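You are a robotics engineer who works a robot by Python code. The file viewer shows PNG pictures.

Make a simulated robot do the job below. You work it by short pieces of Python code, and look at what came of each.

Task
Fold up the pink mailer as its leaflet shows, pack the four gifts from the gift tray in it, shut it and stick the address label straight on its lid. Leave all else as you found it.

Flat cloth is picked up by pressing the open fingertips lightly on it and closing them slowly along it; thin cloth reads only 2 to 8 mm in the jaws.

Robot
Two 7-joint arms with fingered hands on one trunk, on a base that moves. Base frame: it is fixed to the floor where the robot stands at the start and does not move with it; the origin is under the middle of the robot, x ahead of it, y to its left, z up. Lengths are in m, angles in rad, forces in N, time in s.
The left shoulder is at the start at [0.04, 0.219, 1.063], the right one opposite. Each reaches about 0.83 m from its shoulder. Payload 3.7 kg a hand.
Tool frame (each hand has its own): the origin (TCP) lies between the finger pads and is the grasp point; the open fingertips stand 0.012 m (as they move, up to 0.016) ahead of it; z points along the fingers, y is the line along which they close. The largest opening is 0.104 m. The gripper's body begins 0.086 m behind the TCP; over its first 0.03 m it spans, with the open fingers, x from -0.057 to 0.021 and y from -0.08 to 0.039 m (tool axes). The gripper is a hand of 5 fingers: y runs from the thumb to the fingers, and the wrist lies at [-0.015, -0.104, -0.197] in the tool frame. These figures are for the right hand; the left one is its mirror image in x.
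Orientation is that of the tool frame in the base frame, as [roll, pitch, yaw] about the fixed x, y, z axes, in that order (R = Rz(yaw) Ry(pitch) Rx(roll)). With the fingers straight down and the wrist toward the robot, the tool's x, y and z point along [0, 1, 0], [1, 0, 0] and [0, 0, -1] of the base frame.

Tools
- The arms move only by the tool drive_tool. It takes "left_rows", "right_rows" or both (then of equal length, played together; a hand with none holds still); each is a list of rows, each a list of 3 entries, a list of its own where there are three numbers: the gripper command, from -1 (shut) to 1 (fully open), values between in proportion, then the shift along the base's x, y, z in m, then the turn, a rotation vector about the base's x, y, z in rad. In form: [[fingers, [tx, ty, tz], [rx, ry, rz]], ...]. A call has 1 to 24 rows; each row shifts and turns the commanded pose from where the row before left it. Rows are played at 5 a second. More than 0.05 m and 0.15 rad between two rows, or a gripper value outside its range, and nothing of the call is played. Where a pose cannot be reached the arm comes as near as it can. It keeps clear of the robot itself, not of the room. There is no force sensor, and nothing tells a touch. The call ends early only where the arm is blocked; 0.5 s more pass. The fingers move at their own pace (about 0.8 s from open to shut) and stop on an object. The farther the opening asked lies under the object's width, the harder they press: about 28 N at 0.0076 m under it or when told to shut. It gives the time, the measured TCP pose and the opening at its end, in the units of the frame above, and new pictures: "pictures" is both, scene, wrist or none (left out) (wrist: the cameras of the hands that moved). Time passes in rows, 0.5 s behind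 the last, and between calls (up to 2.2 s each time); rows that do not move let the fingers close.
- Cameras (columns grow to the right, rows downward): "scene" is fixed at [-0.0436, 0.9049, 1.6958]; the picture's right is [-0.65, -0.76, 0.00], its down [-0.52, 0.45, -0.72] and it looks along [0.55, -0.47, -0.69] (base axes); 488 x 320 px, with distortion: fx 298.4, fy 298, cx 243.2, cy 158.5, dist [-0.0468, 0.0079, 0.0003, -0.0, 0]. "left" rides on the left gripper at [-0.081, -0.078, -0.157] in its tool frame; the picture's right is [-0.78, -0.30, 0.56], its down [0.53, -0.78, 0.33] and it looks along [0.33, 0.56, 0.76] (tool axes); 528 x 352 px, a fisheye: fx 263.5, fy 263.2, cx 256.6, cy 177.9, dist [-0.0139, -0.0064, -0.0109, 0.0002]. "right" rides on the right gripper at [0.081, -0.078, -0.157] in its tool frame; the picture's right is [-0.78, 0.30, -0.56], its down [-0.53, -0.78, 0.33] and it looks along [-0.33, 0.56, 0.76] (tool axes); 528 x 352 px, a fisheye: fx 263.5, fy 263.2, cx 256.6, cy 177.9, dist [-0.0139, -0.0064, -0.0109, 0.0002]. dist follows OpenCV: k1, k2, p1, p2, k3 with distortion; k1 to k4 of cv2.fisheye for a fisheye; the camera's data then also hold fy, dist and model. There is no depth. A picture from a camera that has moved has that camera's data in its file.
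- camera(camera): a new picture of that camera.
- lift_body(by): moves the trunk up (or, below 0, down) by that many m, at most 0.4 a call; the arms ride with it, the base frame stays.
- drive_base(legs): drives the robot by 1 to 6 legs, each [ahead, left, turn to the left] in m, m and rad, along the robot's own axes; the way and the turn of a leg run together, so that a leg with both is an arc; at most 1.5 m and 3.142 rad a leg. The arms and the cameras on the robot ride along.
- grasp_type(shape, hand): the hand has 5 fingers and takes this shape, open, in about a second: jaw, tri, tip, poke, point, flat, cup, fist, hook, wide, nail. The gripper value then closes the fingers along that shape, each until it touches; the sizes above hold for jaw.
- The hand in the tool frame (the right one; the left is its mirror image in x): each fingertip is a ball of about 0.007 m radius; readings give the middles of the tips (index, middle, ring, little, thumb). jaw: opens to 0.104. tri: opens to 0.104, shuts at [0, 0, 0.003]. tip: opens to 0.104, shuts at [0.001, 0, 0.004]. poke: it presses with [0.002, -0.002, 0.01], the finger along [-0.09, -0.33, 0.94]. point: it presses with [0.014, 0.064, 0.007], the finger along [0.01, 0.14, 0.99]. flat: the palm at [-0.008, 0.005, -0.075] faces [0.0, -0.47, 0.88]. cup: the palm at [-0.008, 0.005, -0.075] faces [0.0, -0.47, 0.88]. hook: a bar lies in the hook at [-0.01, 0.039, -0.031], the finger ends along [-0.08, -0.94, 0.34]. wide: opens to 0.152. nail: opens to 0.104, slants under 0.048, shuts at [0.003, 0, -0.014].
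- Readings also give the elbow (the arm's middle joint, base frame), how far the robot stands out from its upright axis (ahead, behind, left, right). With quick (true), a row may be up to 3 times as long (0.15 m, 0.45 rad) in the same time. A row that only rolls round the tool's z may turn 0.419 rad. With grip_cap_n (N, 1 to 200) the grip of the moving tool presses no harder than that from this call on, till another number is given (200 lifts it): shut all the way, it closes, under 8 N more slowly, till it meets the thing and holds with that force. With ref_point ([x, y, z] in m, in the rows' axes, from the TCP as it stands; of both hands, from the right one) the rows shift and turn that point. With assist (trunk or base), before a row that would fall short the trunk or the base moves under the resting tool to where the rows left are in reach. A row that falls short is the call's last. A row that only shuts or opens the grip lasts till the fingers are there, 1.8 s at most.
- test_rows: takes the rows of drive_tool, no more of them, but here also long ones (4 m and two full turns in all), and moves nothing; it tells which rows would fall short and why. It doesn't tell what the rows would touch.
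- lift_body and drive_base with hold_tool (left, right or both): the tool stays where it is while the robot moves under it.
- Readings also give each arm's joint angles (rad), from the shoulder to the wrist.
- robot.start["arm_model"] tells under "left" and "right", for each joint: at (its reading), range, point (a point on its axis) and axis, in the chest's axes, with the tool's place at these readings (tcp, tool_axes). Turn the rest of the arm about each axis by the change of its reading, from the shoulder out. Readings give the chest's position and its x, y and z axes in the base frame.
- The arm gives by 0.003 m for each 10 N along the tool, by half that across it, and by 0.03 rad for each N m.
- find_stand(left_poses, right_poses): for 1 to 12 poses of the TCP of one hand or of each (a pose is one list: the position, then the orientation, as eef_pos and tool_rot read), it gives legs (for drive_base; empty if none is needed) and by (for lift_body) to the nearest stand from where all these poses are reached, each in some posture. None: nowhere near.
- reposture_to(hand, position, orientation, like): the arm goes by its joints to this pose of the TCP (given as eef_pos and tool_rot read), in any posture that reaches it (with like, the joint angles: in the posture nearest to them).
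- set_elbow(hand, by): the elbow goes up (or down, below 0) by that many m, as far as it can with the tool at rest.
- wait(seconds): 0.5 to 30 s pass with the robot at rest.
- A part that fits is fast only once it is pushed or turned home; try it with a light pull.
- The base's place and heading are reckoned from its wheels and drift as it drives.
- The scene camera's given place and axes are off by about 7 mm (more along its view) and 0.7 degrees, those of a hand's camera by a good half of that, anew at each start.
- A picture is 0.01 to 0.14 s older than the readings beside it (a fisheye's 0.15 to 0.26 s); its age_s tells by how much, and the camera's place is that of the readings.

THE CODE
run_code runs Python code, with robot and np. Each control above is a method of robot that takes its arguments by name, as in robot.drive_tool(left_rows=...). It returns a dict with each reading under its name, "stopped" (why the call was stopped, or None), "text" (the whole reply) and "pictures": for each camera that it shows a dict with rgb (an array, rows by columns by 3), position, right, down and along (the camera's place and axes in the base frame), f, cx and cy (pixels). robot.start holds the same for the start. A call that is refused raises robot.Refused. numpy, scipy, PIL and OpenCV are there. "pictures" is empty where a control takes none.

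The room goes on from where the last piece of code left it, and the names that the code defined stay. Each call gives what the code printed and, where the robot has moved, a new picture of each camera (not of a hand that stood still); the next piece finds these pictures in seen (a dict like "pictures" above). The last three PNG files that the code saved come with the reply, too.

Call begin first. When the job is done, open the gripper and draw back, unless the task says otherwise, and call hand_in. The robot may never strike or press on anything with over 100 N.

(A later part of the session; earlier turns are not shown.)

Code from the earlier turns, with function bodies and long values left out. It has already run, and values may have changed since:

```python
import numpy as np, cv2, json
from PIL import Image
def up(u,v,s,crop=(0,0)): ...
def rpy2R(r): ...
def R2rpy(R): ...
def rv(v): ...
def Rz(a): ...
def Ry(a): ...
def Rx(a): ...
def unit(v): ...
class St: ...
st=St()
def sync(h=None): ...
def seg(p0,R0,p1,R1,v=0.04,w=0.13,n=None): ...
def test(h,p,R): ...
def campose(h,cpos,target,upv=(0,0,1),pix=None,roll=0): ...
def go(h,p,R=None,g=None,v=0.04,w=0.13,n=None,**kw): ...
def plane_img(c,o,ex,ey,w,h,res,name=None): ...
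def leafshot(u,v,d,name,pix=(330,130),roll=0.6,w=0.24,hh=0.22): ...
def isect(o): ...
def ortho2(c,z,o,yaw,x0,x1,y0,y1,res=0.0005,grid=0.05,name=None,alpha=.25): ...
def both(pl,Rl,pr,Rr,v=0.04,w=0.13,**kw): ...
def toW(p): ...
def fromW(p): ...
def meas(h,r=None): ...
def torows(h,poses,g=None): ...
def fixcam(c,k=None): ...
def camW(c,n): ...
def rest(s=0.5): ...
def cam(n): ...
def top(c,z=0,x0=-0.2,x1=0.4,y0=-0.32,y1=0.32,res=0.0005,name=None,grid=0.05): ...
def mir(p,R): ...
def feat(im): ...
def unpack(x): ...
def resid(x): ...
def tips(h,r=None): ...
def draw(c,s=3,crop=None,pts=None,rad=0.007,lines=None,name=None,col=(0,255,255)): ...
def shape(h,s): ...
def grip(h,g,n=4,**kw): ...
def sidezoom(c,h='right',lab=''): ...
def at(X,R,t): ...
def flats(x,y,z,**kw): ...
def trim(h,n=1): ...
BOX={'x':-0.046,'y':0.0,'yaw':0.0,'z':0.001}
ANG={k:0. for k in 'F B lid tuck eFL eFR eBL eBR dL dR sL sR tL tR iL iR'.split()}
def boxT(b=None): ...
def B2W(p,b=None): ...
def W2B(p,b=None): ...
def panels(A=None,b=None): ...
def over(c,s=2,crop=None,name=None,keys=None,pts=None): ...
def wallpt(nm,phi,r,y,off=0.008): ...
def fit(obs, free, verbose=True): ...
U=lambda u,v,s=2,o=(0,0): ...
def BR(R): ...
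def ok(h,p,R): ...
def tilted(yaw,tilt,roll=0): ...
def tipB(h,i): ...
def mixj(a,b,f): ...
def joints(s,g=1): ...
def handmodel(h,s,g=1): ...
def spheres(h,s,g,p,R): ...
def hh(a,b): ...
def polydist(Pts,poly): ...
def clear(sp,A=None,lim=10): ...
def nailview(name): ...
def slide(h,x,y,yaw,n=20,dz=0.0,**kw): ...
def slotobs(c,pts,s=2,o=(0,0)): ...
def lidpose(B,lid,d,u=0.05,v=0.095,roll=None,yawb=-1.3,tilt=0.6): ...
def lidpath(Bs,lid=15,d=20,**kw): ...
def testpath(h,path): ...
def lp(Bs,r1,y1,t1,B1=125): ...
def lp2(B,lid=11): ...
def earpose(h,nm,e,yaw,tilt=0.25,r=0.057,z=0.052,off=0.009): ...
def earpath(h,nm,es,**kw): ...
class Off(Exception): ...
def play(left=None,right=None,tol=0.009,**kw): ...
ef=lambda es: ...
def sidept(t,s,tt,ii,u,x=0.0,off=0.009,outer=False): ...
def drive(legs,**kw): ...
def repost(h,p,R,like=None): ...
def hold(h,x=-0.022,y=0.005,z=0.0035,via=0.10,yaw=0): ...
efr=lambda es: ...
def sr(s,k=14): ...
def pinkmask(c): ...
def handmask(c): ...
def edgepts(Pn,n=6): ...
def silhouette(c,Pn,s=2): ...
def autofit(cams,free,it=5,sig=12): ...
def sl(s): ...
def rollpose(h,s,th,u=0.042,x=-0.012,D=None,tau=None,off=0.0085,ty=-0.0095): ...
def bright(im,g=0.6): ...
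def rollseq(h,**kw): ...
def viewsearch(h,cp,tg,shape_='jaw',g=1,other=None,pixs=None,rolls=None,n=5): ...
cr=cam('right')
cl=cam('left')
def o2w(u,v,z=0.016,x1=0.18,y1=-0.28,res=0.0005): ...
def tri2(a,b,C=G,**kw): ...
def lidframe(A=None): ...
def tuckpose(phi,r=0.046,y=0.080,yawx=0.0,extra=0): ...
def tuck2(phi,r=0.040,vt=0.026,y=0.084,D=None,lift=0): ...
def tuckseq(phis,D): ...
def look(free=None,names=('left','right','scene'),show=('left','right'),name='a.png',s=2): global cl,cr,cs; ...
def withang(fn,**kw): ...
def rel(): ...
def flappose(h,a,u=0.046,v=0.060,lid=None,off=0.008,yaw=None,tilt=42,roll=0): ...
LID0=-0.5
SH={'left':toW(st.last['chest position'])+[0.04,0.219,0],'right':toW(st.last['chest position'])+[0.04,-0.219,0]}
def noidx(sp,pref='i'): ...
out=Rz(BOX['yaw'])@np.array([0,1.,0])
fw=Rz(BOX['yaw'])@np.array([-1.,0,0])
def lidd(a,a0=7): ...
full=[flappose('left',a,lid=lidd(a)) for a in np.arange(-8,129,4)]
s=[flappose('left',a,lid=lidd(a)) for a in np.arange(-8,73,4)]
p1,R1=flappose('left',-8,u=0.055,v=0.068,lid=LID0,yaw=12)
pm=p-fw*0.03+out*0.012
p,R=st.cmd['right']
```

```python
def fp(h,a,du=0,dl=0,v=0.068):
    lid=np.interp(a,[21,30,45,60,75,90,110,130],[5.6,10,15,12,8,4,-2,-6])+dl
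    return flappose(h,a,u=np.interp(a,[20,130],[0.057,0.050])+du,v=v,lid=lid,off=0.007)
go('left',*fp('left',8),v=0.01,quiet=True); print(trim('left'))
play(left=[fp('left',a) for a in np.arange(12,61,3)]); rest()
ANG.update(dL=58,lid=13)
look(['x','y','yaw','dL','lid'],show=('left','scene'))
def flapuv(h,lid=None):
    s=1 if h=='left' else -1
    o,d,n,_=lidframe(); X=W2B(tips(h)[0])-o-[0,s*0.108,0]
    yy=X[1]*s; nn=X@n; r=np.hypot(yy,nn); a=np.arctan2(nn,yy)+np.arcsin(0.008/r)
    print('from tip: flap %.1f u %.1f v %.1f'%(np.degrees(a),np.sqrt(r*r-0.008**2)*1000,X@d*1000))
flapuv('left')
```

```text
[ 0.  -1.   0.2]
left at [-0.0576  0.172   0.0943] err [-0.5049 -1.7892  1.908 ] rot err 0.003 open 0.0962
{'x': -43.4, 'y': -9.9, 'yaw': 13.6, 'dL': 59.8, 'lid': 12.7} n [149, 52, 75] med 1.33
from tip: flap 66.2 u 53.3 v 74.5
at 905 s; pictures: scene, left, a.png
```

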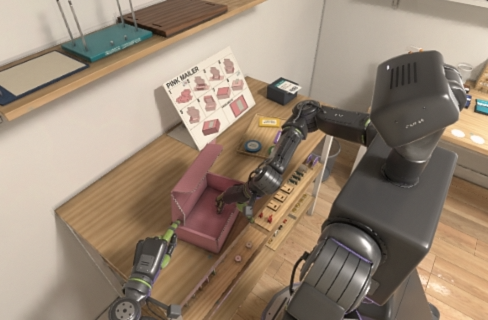

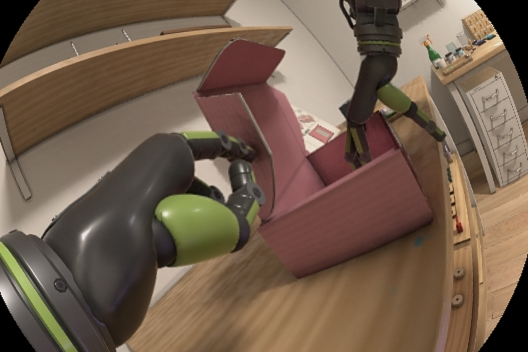

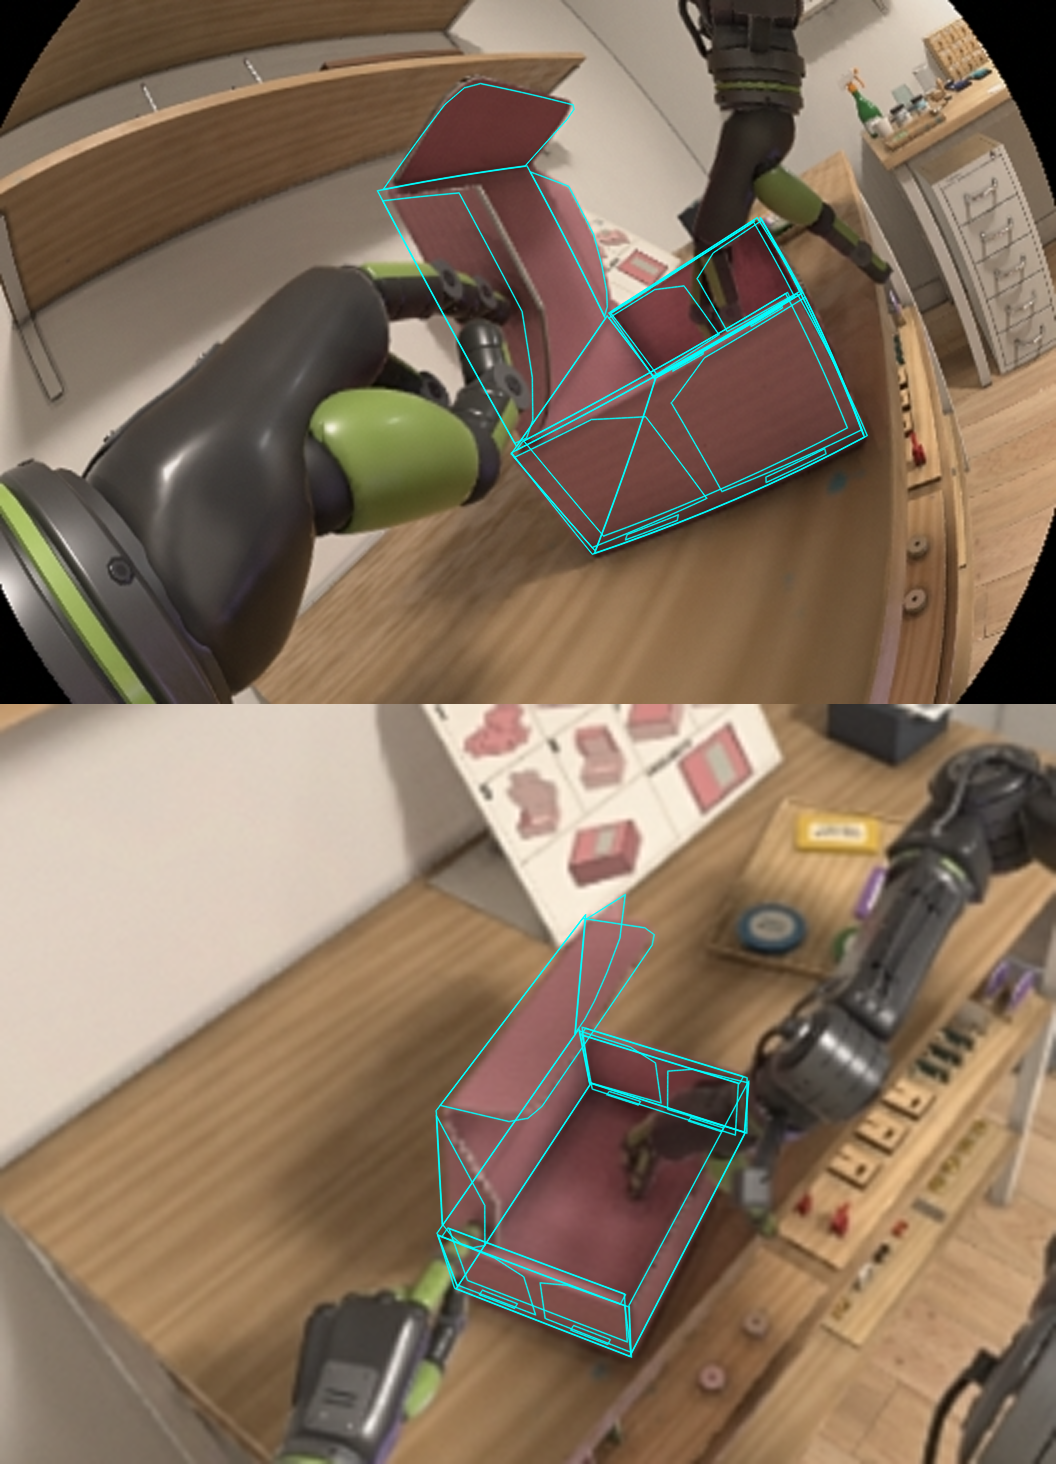

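```python
play(left=[fp('left',a) for a in np.arange(63,100,3)]); rest()
ANG.update(dL=108,lid=2)
look(['x','y','yaw','lid'],show=('left','scene'))
flapuv('left')
```

```text
left at [-0.0532  0.1428  0.1029] err [-1.0615  0.5679  1.3069] rot err 0.008 open 0.0
{'x': -40.6, 'y': -16.3, 'yaw': 14.3, 'lid': 2.1} n [125, 53, 93] med 1.2
from tip: flap 93.5 u 51.5 v 75.9
at 909 s; pictures: scene, left, a.png
```

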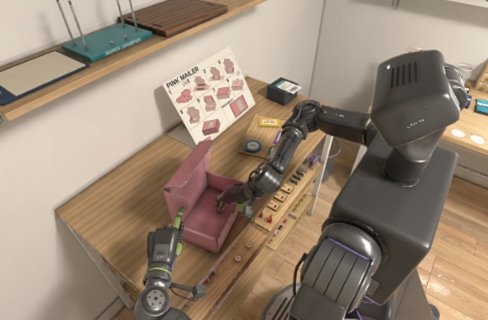

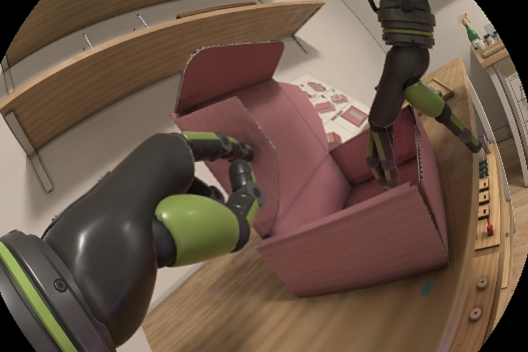

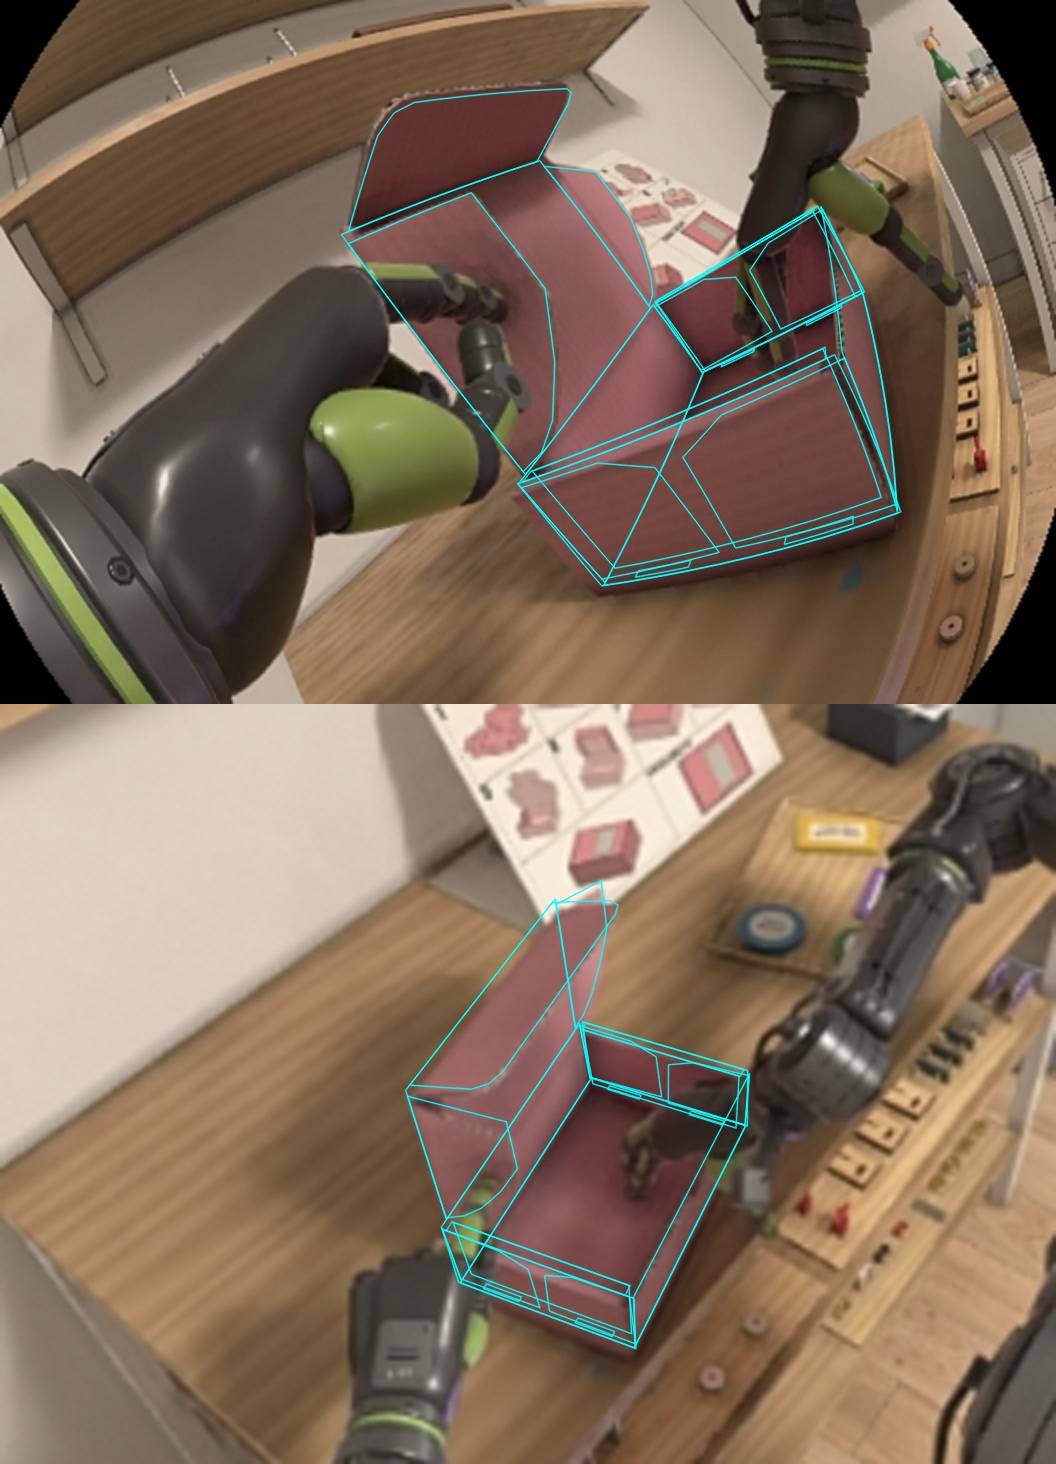

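```python
BOX.update(x=-0.0435,y=-0.0105,yaw=np.radians(13.7))
a=bright(draw(cl,4,(150,20,470,310)),0.7); Image.fromarray(a).save('a.png')
a=bright(over(cr,2),0.7); Image.fromarray(a).save('b.png')
robot.wait(seconds=0.5)
```

```text
at 910 s; pictures: scene, left, a.png, b.png
```

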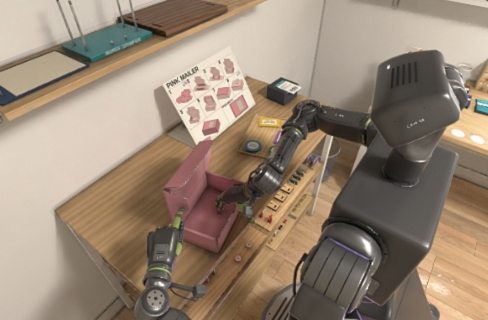

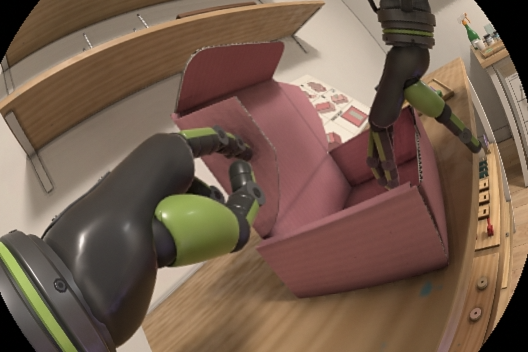

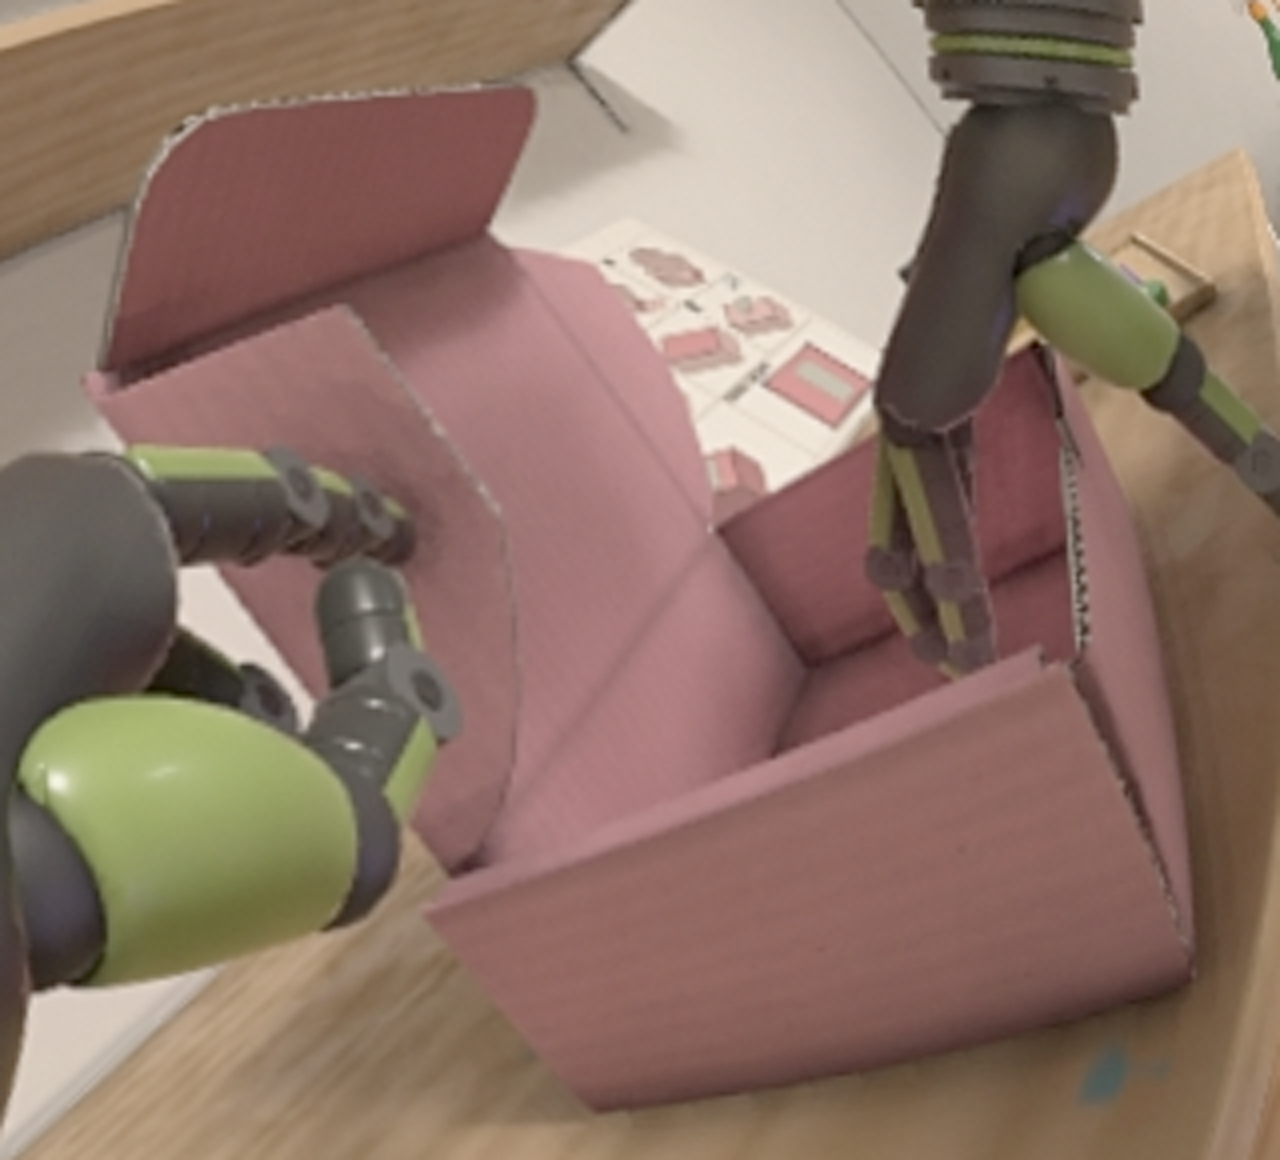

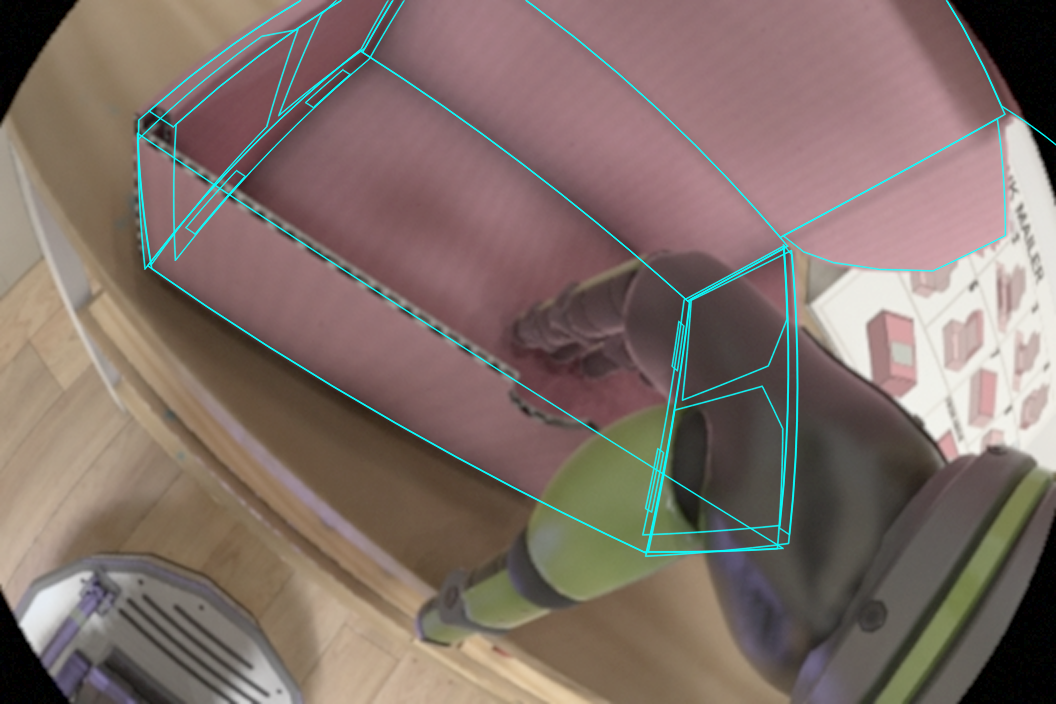

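```python
o_=(150,20); Q=lambda u,v:U(u,v,4,o_)
obs=[(cl,Q(597,1112),None,(78.5,118.5,0)),(cl,Q(1193,978),None,(-78.5,118.5,0)),(cl,Q(422,912),None,(78.5,118.5,75.5)),(cl,Q(1068,670),None,(-78.5,118.5,75.5)),
 (cl,Q(343,304),'dL',5),(cl,Q(500,515),'dL',4),(cl,Q(108,372),'tuck',7),(cl,Q(488,232),'tuck',0),(cl,Q(712,532),'lid',0),(cl,Q(105,398),'dL',6)]
fit(obs,['x','y','yaw','dL','lid'])
flapuv('left'); print(st.last['left_fingertips'][0])
print(tipB('left',0))
```

```text
{'x': -45.3, 'y': -10.6, 'yaw': 12.6, 'dL': 104.6, 'lid': 4.9} res [-0.7 -1.5  2.1  0.5 -0.2 -3.5 -0.4 -4.   0.7  0.4 -1.6 -0.1 -2.8 -0.3  0.8 -1.8 -0.6  0.2 -2.4 -0.3]
from tip: flap 100.7 u 47.4 v 78.4
[-0.0138, 0.0638, -0.0007]
[ 29.8 107.1 150. ]
at 910 s; pictures: none, as the robot has not moved
```

```python
BOX.update(x=-0.044,y=-0.0105,yaw=np.radians(13.5))
play(left=[fp('left',a) for a in np.arange(102,121,3)]); rest()
ANG.update(dL=126,lid=-3)
look(['lid'],show=('scene',),name='b.png')
flapuv('left'); print(tipB('left',0))
a=bright(over(cl,4,(130,20,450,310),keys=['sL','dL','tuck','lid']),0.7); Image.fromarray(a).save('a.png')
```

```text
left at [-0.0421  0.124   0.1054] err [-0.7188 -1.1433  0.038 ] rot err 0.007 open 0.0001
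{'lid': -0.1} n [116, 52, 88] med 1.96
from tip: flap 124.3 u 47.1 v 76.0
[ 41.2  88.1 151.6]
at 912 s; pictures: scene, left, b.png, a.png
```

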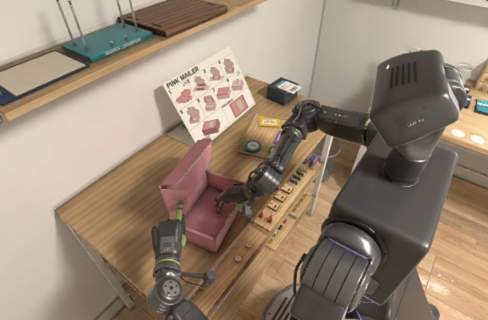

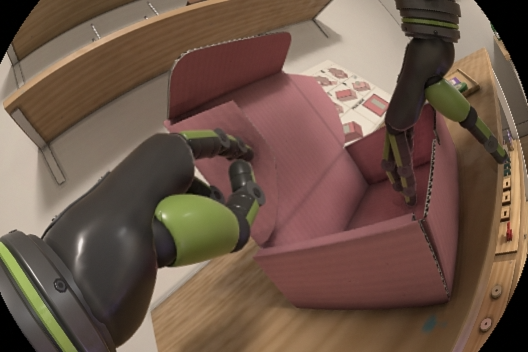

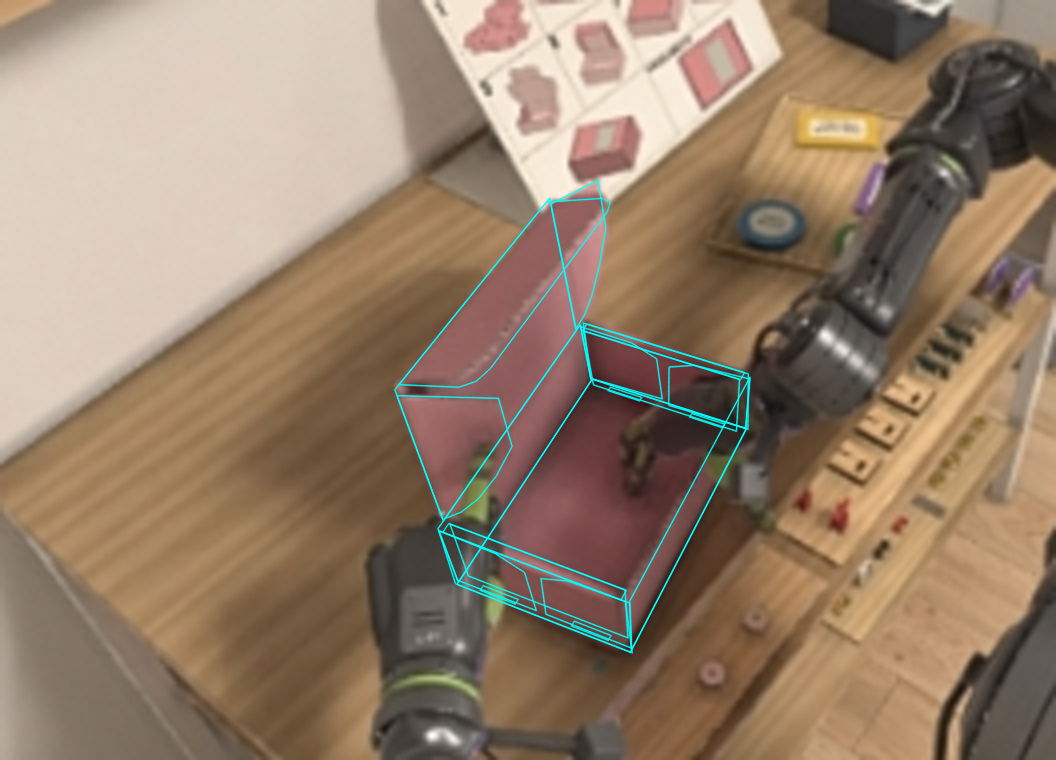

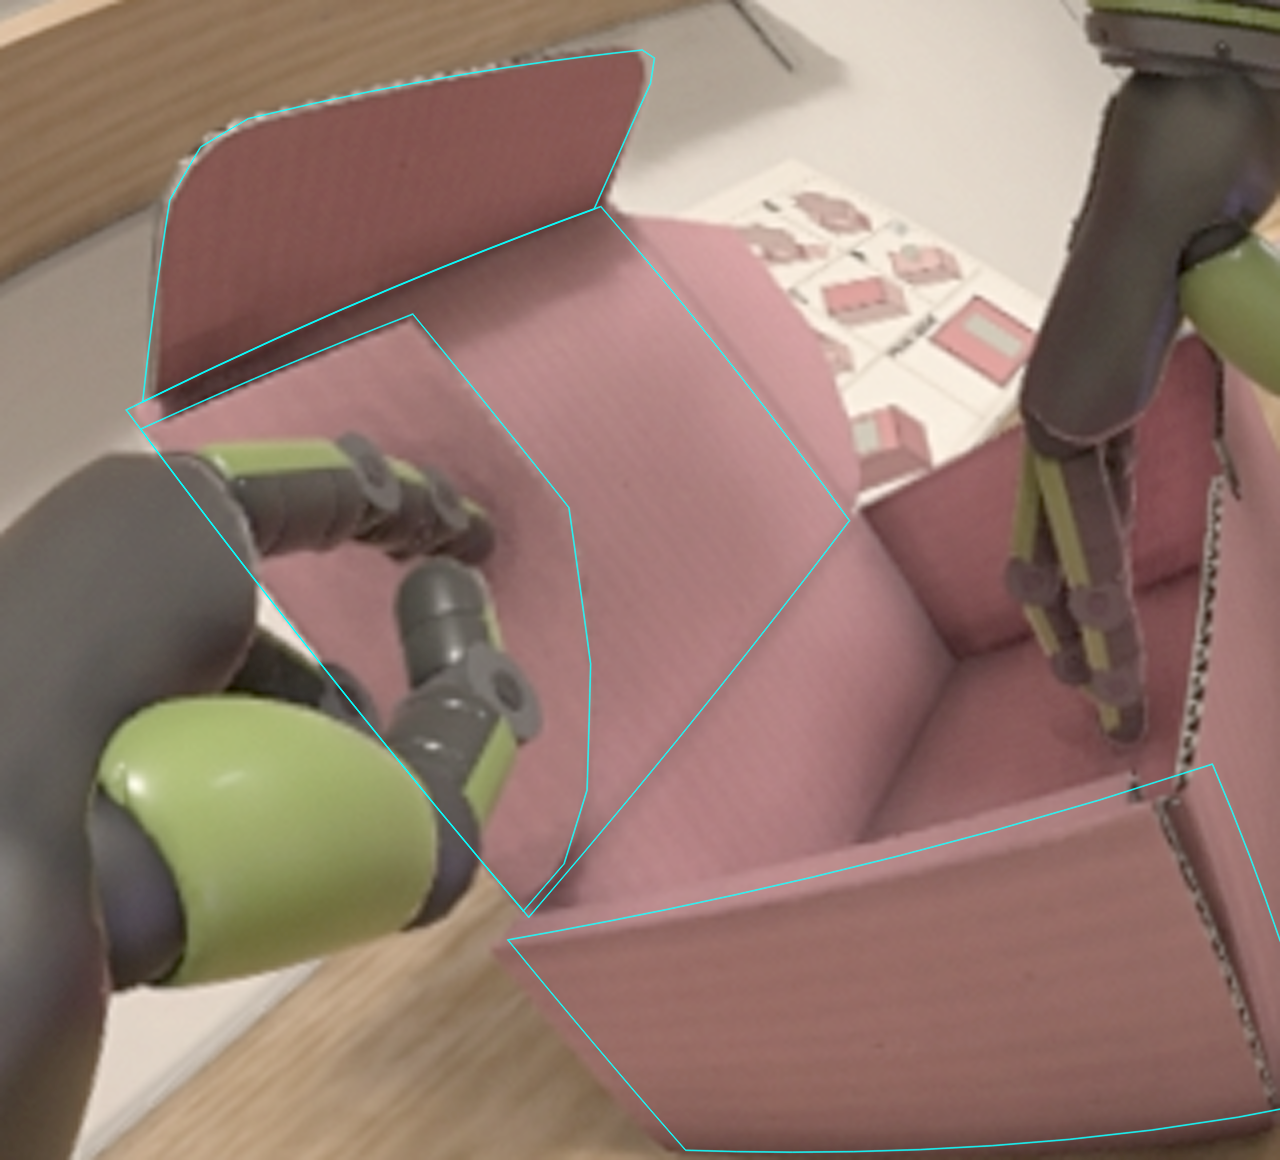

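```python
play(left=[fp('left',a) for a in (122,124,124,124)],quiet=True); flapuv('left')
play(left=[fp('left',a) for a in np.arange(120,69,-5)],quiet=True)
p,R=st.cmd['left']; go('left',p+out*0.03+[0,0,0.0],v=0.015); rest()
ANG.update(dL=93,lid=1)
look(['x','y','yaw','lid'],show=('right','scene'),name='b.png')
a=bright(over(cl,4,(180,20,500,310),keys=['sL','dL','tuck','lid']),0.7); Image.fromarray(a).save('a.png')
```

```text
from tip: flap 131.8 u 46.7 v 75.8
left at [-0.0647  0.1954  0.0932] err [-1.3523 -1.2888 -1.125 ] rot err 0.008 open 0.0959
{'x': -38.4, 'y': -11.7, 'yaw': 12.1, 'lid': 2.7} n [145, 50, 97] med 1.24
at 917 s; pictures: scene, left, b.png, a.png
```

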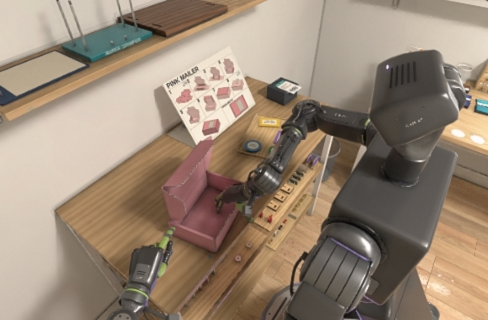

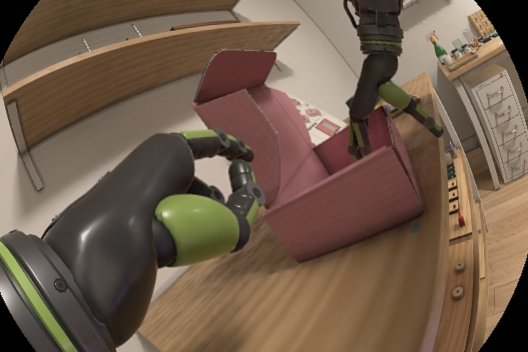

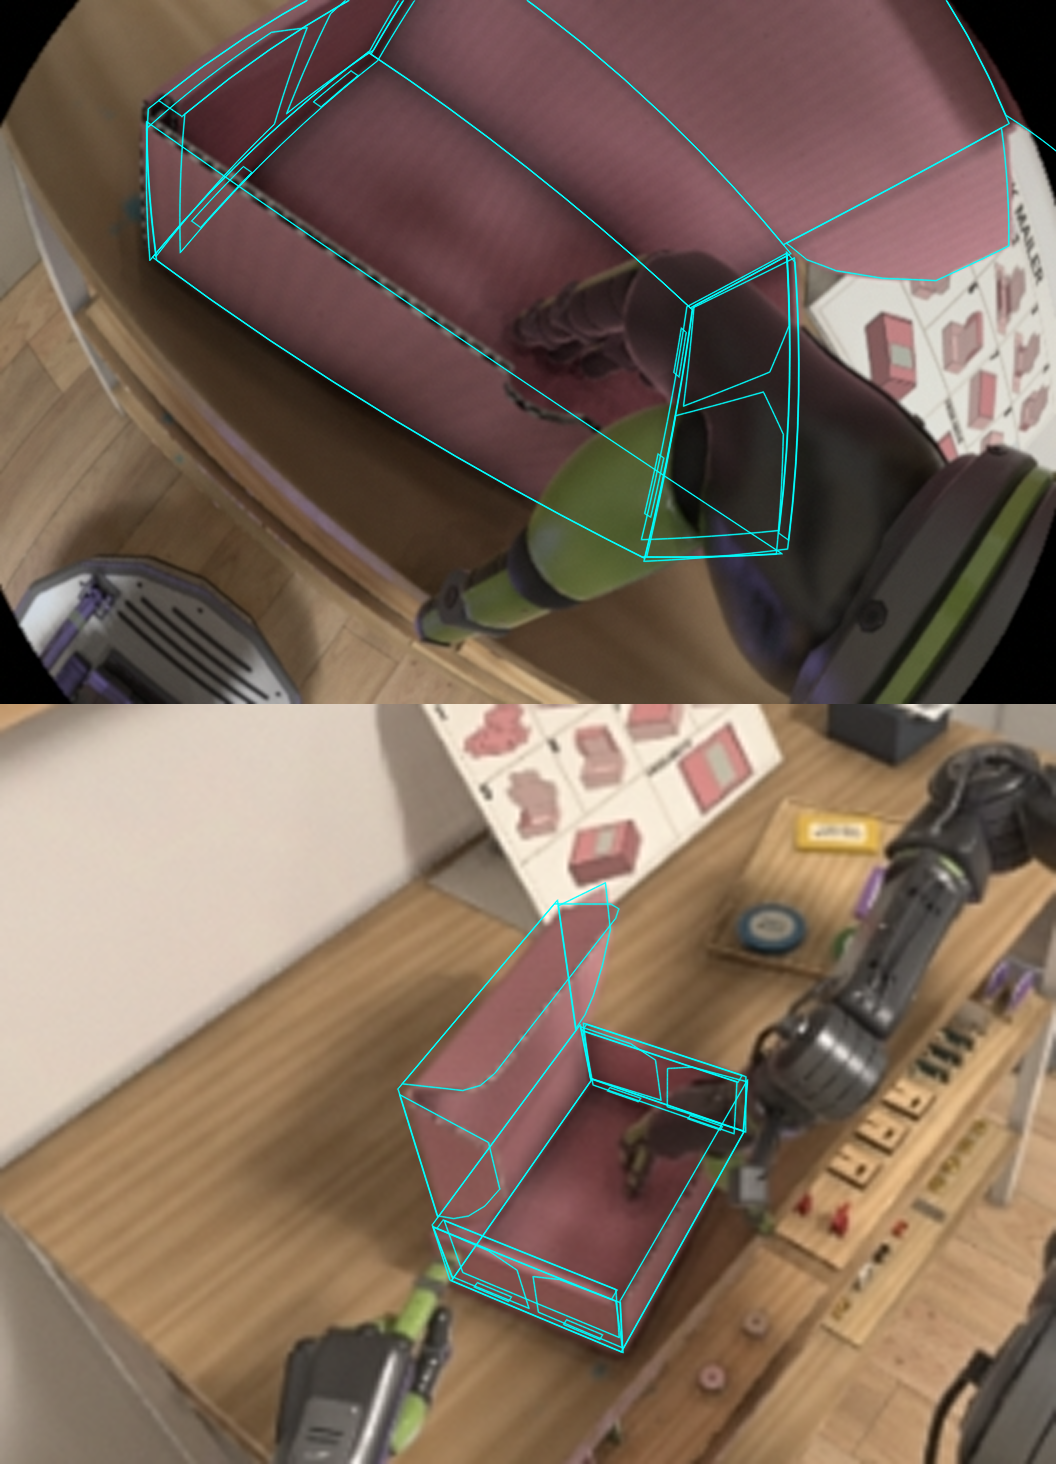

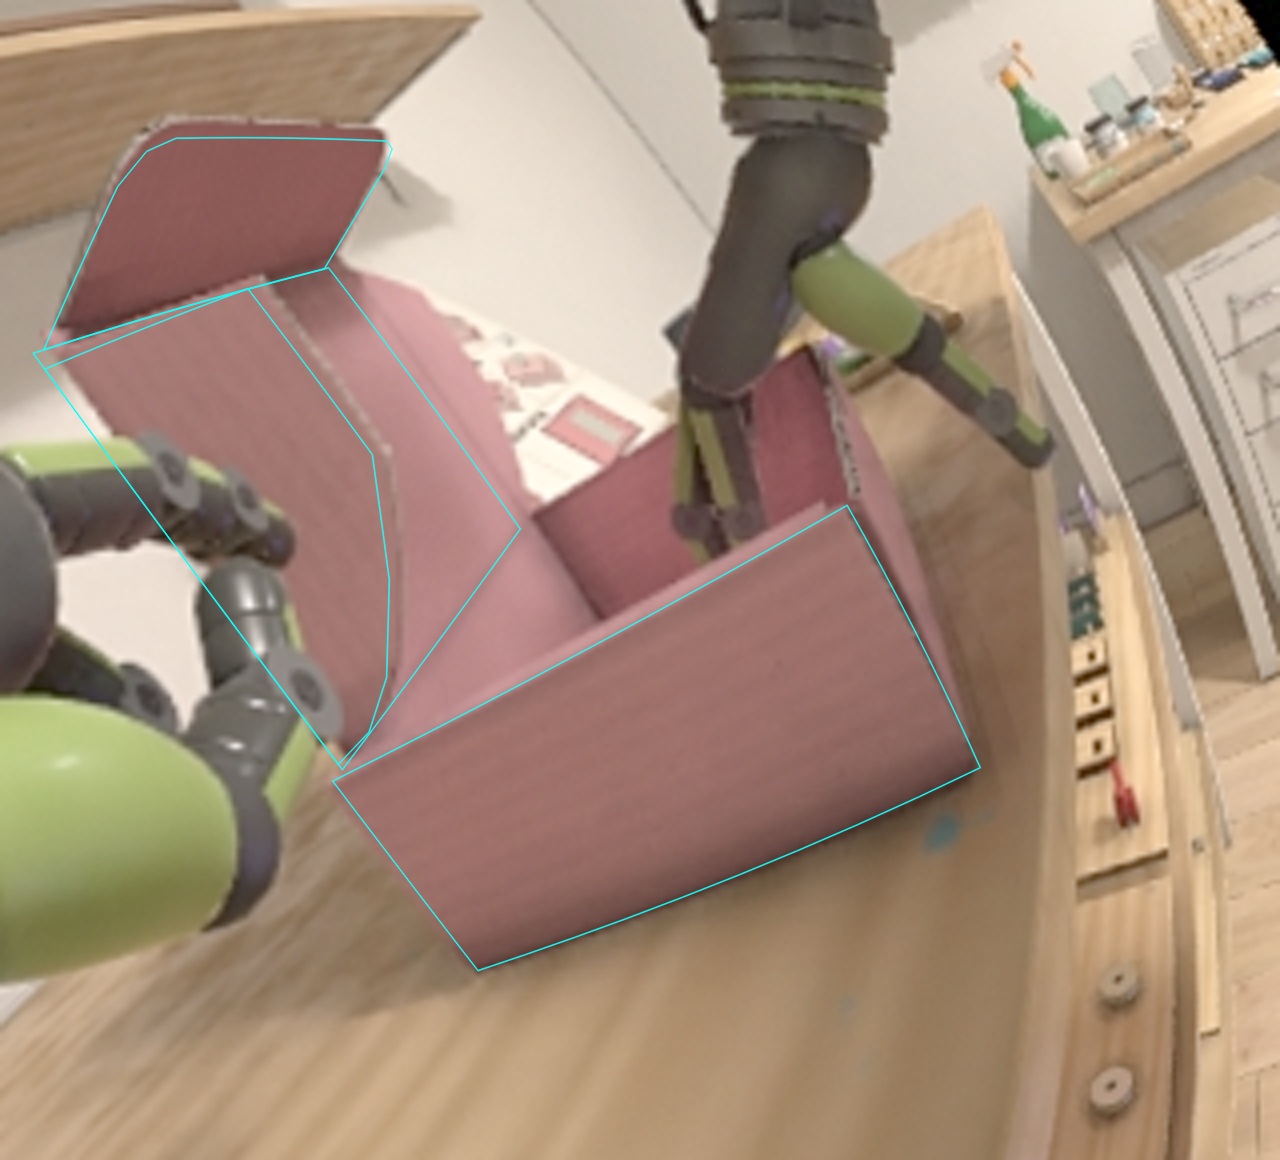

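```python
p,R=st.cmd['left']; go('left',p+out*0.03+fw*0.03+[0,0,0.08],quiet=True)
p,R=st.cmd['right']; go('right',p+[0,0,0.02],v=0.006,quiet=True); sync('right'); p,R=st.cmd['right']; go('right',p+[0,0,0.10],v=0.02)
rest(); 
ANG.update(dL=93)
look(['x','y','yaw','lid','tuck','dR'],show=('right',),name='a.png')
LID0=ANG['lid']
for a,yw,tl_ in [(-8,0,42),(-8,0,55),(-8,10,55),(20,12,50),(60,25,45),(128,45,42)]:
    p,R=flappose('right',a,u=0.057,v=0.068,yaw=yw,tilt=tl_); w=p+R@[-0.015,-0.104,-0.197]
    print(a,yw,tl_,p,w,round(np.linalg.norm(w-SH['right']),3),clear(noidx(spheres('right','point',1,p,R)),dict(ANG,dR=max(a,5)),lim=25),ok('right',p,R))
```

```text
right at [-0.1131 -0.0504  0.1292] err [-0.8917  1.027   0.4   ] rot err 0.000 open 0.1027
{'x': -39.4, 'y': -10.7, 'yaw': 14.1, 'lid': 4.2, 'tuck': 71.4, 'dR': 10.7} n [147, 70, 93] med 1.1
right right hand would fall short: row 1 (row 1: the arm is stretched; short by 0.029 m and 0.209 rad; no clear posture reaches the last pose from here; it does with the base 0.1 m ahead and 0.0 to the left and the trunk moved by -0.15; with assist the robot looks for a place from which the rows are in reach)
-8 0 42 [ 0.1012 -0.1857  0.102 ] [ 0.1684 -0.3915  0.1565] 0.667 {'dR': (22.7, 't3')} False
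right right hand would fall short: row 1 (row 1: joint 4 at its end (1 is at the shoulder); short by 0.023 m and 0.14 rad; no clear posture reaches the last pose from here; it does with the base 0.1 m ahead and 0.0 to the left; it does with the tool turned by [0.192, -0.384, -0.297] rad about the base axes; with assist the robot looks
-8 0 55 [ 0.1033 -0.1939  0.1122] [ 0.1661 -0.3825  0.214 ] 0.65 {'dR': (21.9, 't3')} False
right right hand would fall short: row 1 (row 1: the arm is stretched; short by 0.003 m and 0.017 rad; the last pose is in reach with the trunk moved by -0.05 m; with assist the robot looks for a place from which the rows are in reach)
-8 10 55 [ 0.0952 -0.1977  0.1122] [ 0.1244 -0.3943  0.214 ] 0.611 {'dR': (20.9, 't3')} False
20 12 50 [ 0.0682 -0.2027  0.1016] [ 0.0908 -0.4083  0.1856] 0.588 {} True
60 25 45 [ 0.0272 -0.1881  0.0956] [ 0.0017 -0.4     0.1613] 0.51 {} True
128 45 42 [ 0.0092 -0.1203  0.1055] [-0.0888 -0.3133  0.1601] 0.419 {} True
at 922 s; pictures: scene, right, left, a.png
```

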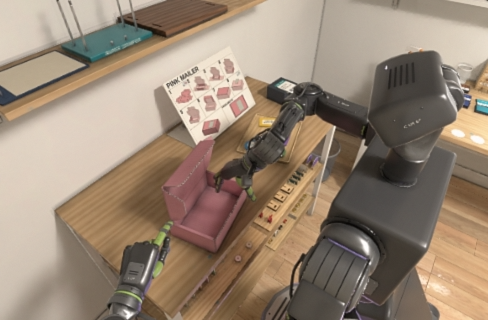

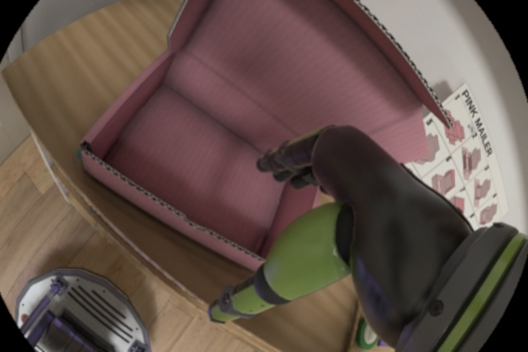

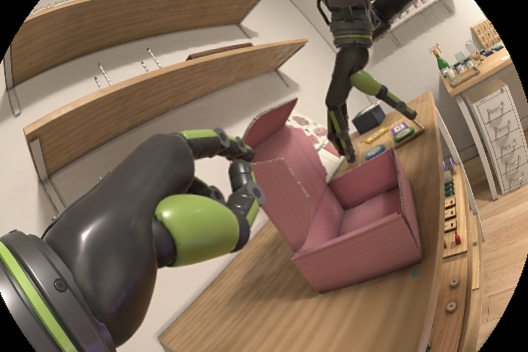

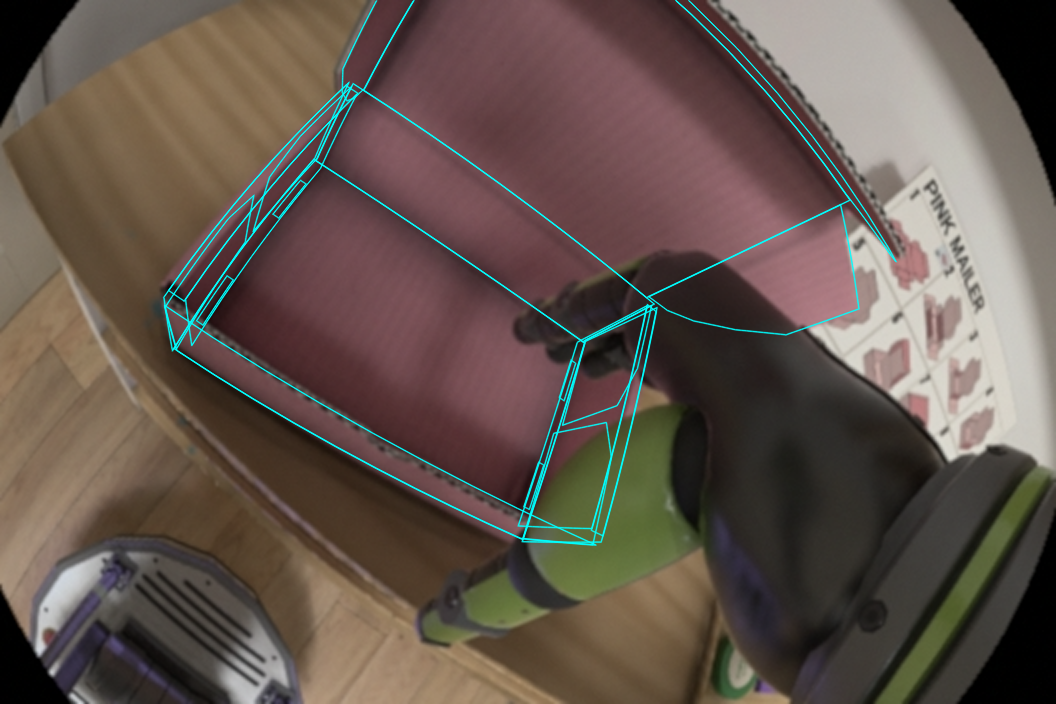

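```python
BOX.update(x=-0.040,y=-0.0105,yaw=np.radians(13.2))
R=tilted(0,0.0); p=B2W([-0.079,0.0,0.042])
go('right',p+[0,0,0.075],R,v=0.02,quiet=True); print(trim('right'))
grip('right',-0.1,n=3)
go('right',p,R,v=0.015,quiet=True); rest(); print(tipB('right',0),tipB('right',4))
grip('right',-1,n=6,grip_cap_n=12); print(st.last['right_opening'] if 'right_opening' in st.last else [k for k in st.last])
```

```text
[-0.1  0.2  0.1]
[-48.6   4.   37.5] [-109.6   -1.8   38.6]
0.0
at 931 s; pictures: scene, right
```

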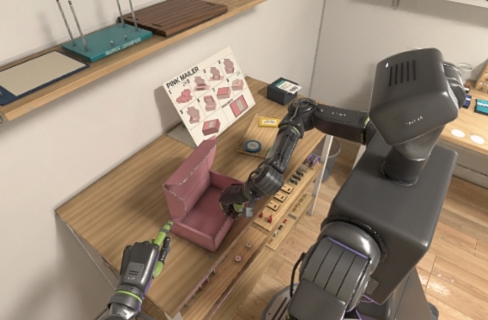

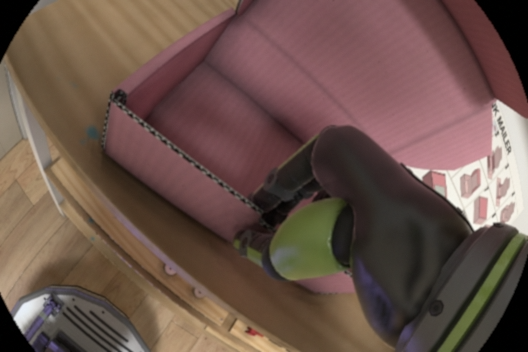

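```python
slide('right',-0.040,-0.012,np.radians(-7),n=20); rest()
look(['x','y','yaw'],show=None)
grip('right',-0.1,n=4); p,R=st.cmd['right']; go('right',p+[0,0,0.08],v=0.02,quiet=True); rest()
look(['x','y','yaw','lid','tuck','dR'],show=('right','left'),name='a.png')
```

```text
right at [-0.1178 -0.003   0.0438] err [ 0.5911 -0.6761  0.8   ] rot err 0.006 open 0.0
{'x': -41.4, 'y': -14.3, 'yaw': -8.9} n [102, 43, 92] med 0.97
{'x': -42.0, 'y': -15.5, 'yaw': -8.8, 'lid': 5.1, 'tuck': 67.4, 'dR': 4.2} n [98, 63, 95] med 1.12
at 939 s; pictures: scene, right, a.png
```

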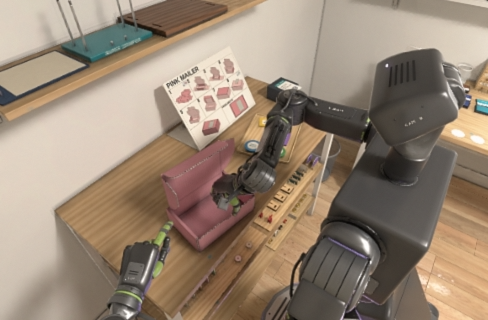

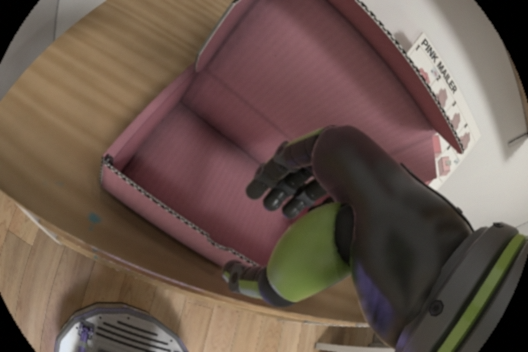

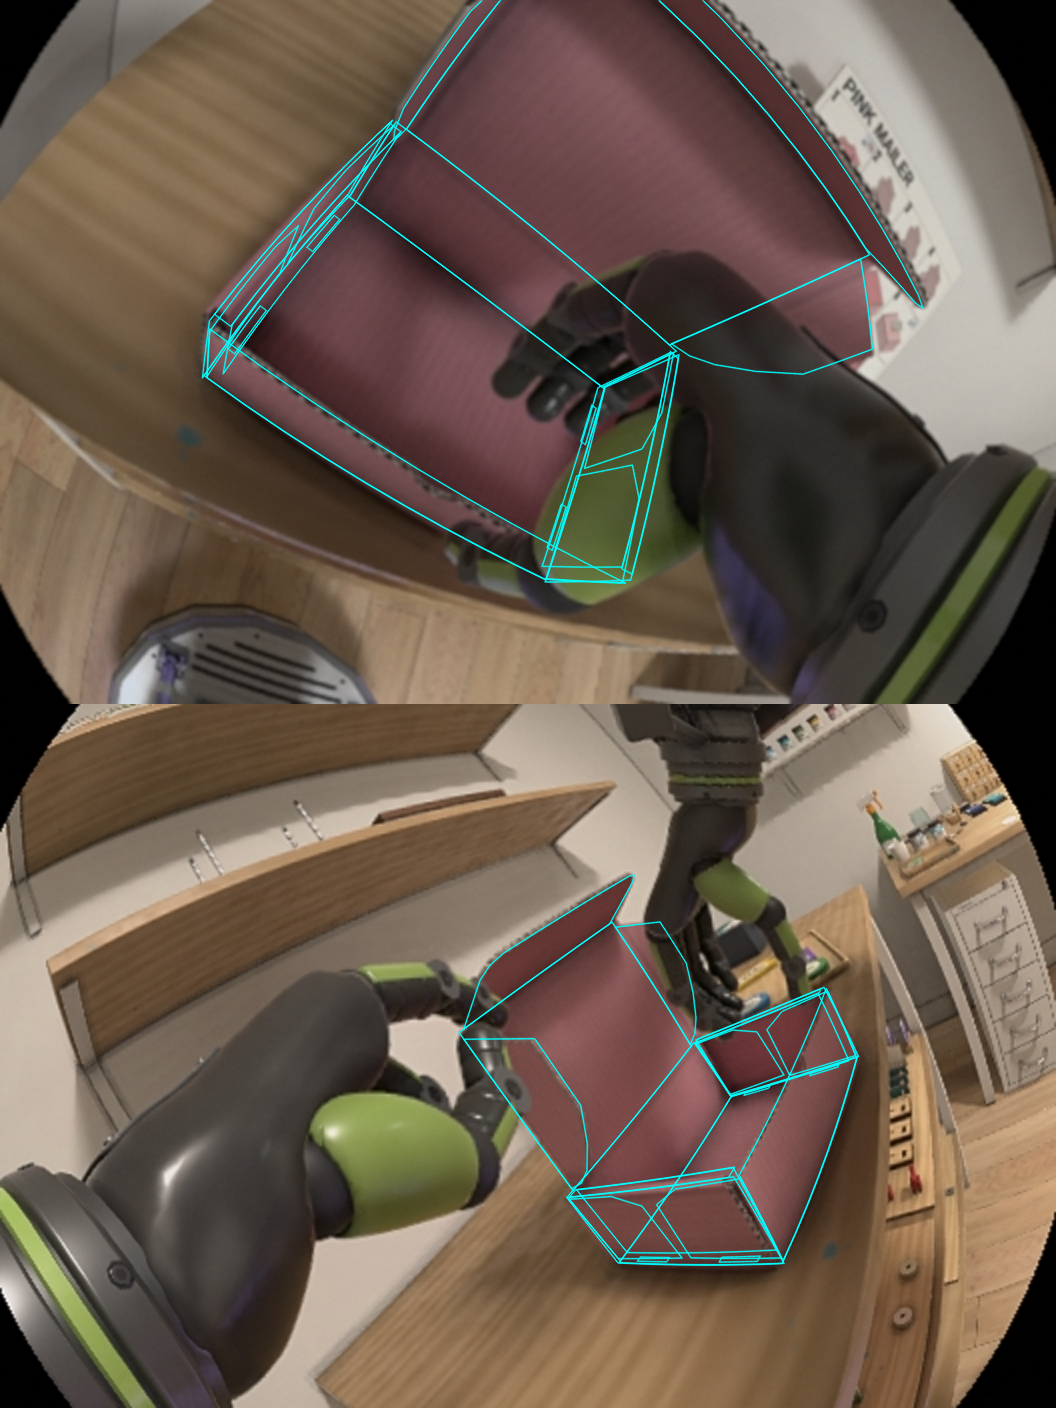

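```python
out=Rz(BOX['yaw'])@np.array([0,1.,0]); outR=-out; fw=Rz(BOX['yaw'])@np.array([-1.,0,0])
ANG.update(tuck=71,dR=5,lid=4.5); LID0=4.5
p,R=st.cmd['right']; go('right',[-0.10,-0.20,0.17],R,v=0.03,quiet=True)
shape('right','point'); sync('right')
p0,R0=flappose('right',-10,u=0.057,v=0.068,lid=LID0,yaw=0,tilt=45)
pre=p0+outR*0.05+[0,0,0.03]
mid=np.array([-0.06,-0.26,0.17])
path=seg(*st.cmd['right'],mid,R0,0.03,0.12)+seg(mid,R0,pre,R0,0.03,0.1)
print(testpath('right',path))
for q in path[::3]: print(clear(spheres('right','point',1,q[0],q[1]),lim=25),end=' ')
print(st.last['right_joint angles'])
```

```text
every row is in reach
{} {} {} {} {} {} {} [1.681, 0.675, -1.588, 2.293, 1.028, -1.651, 1.703]
at 943 s; pictures: scene, right
```

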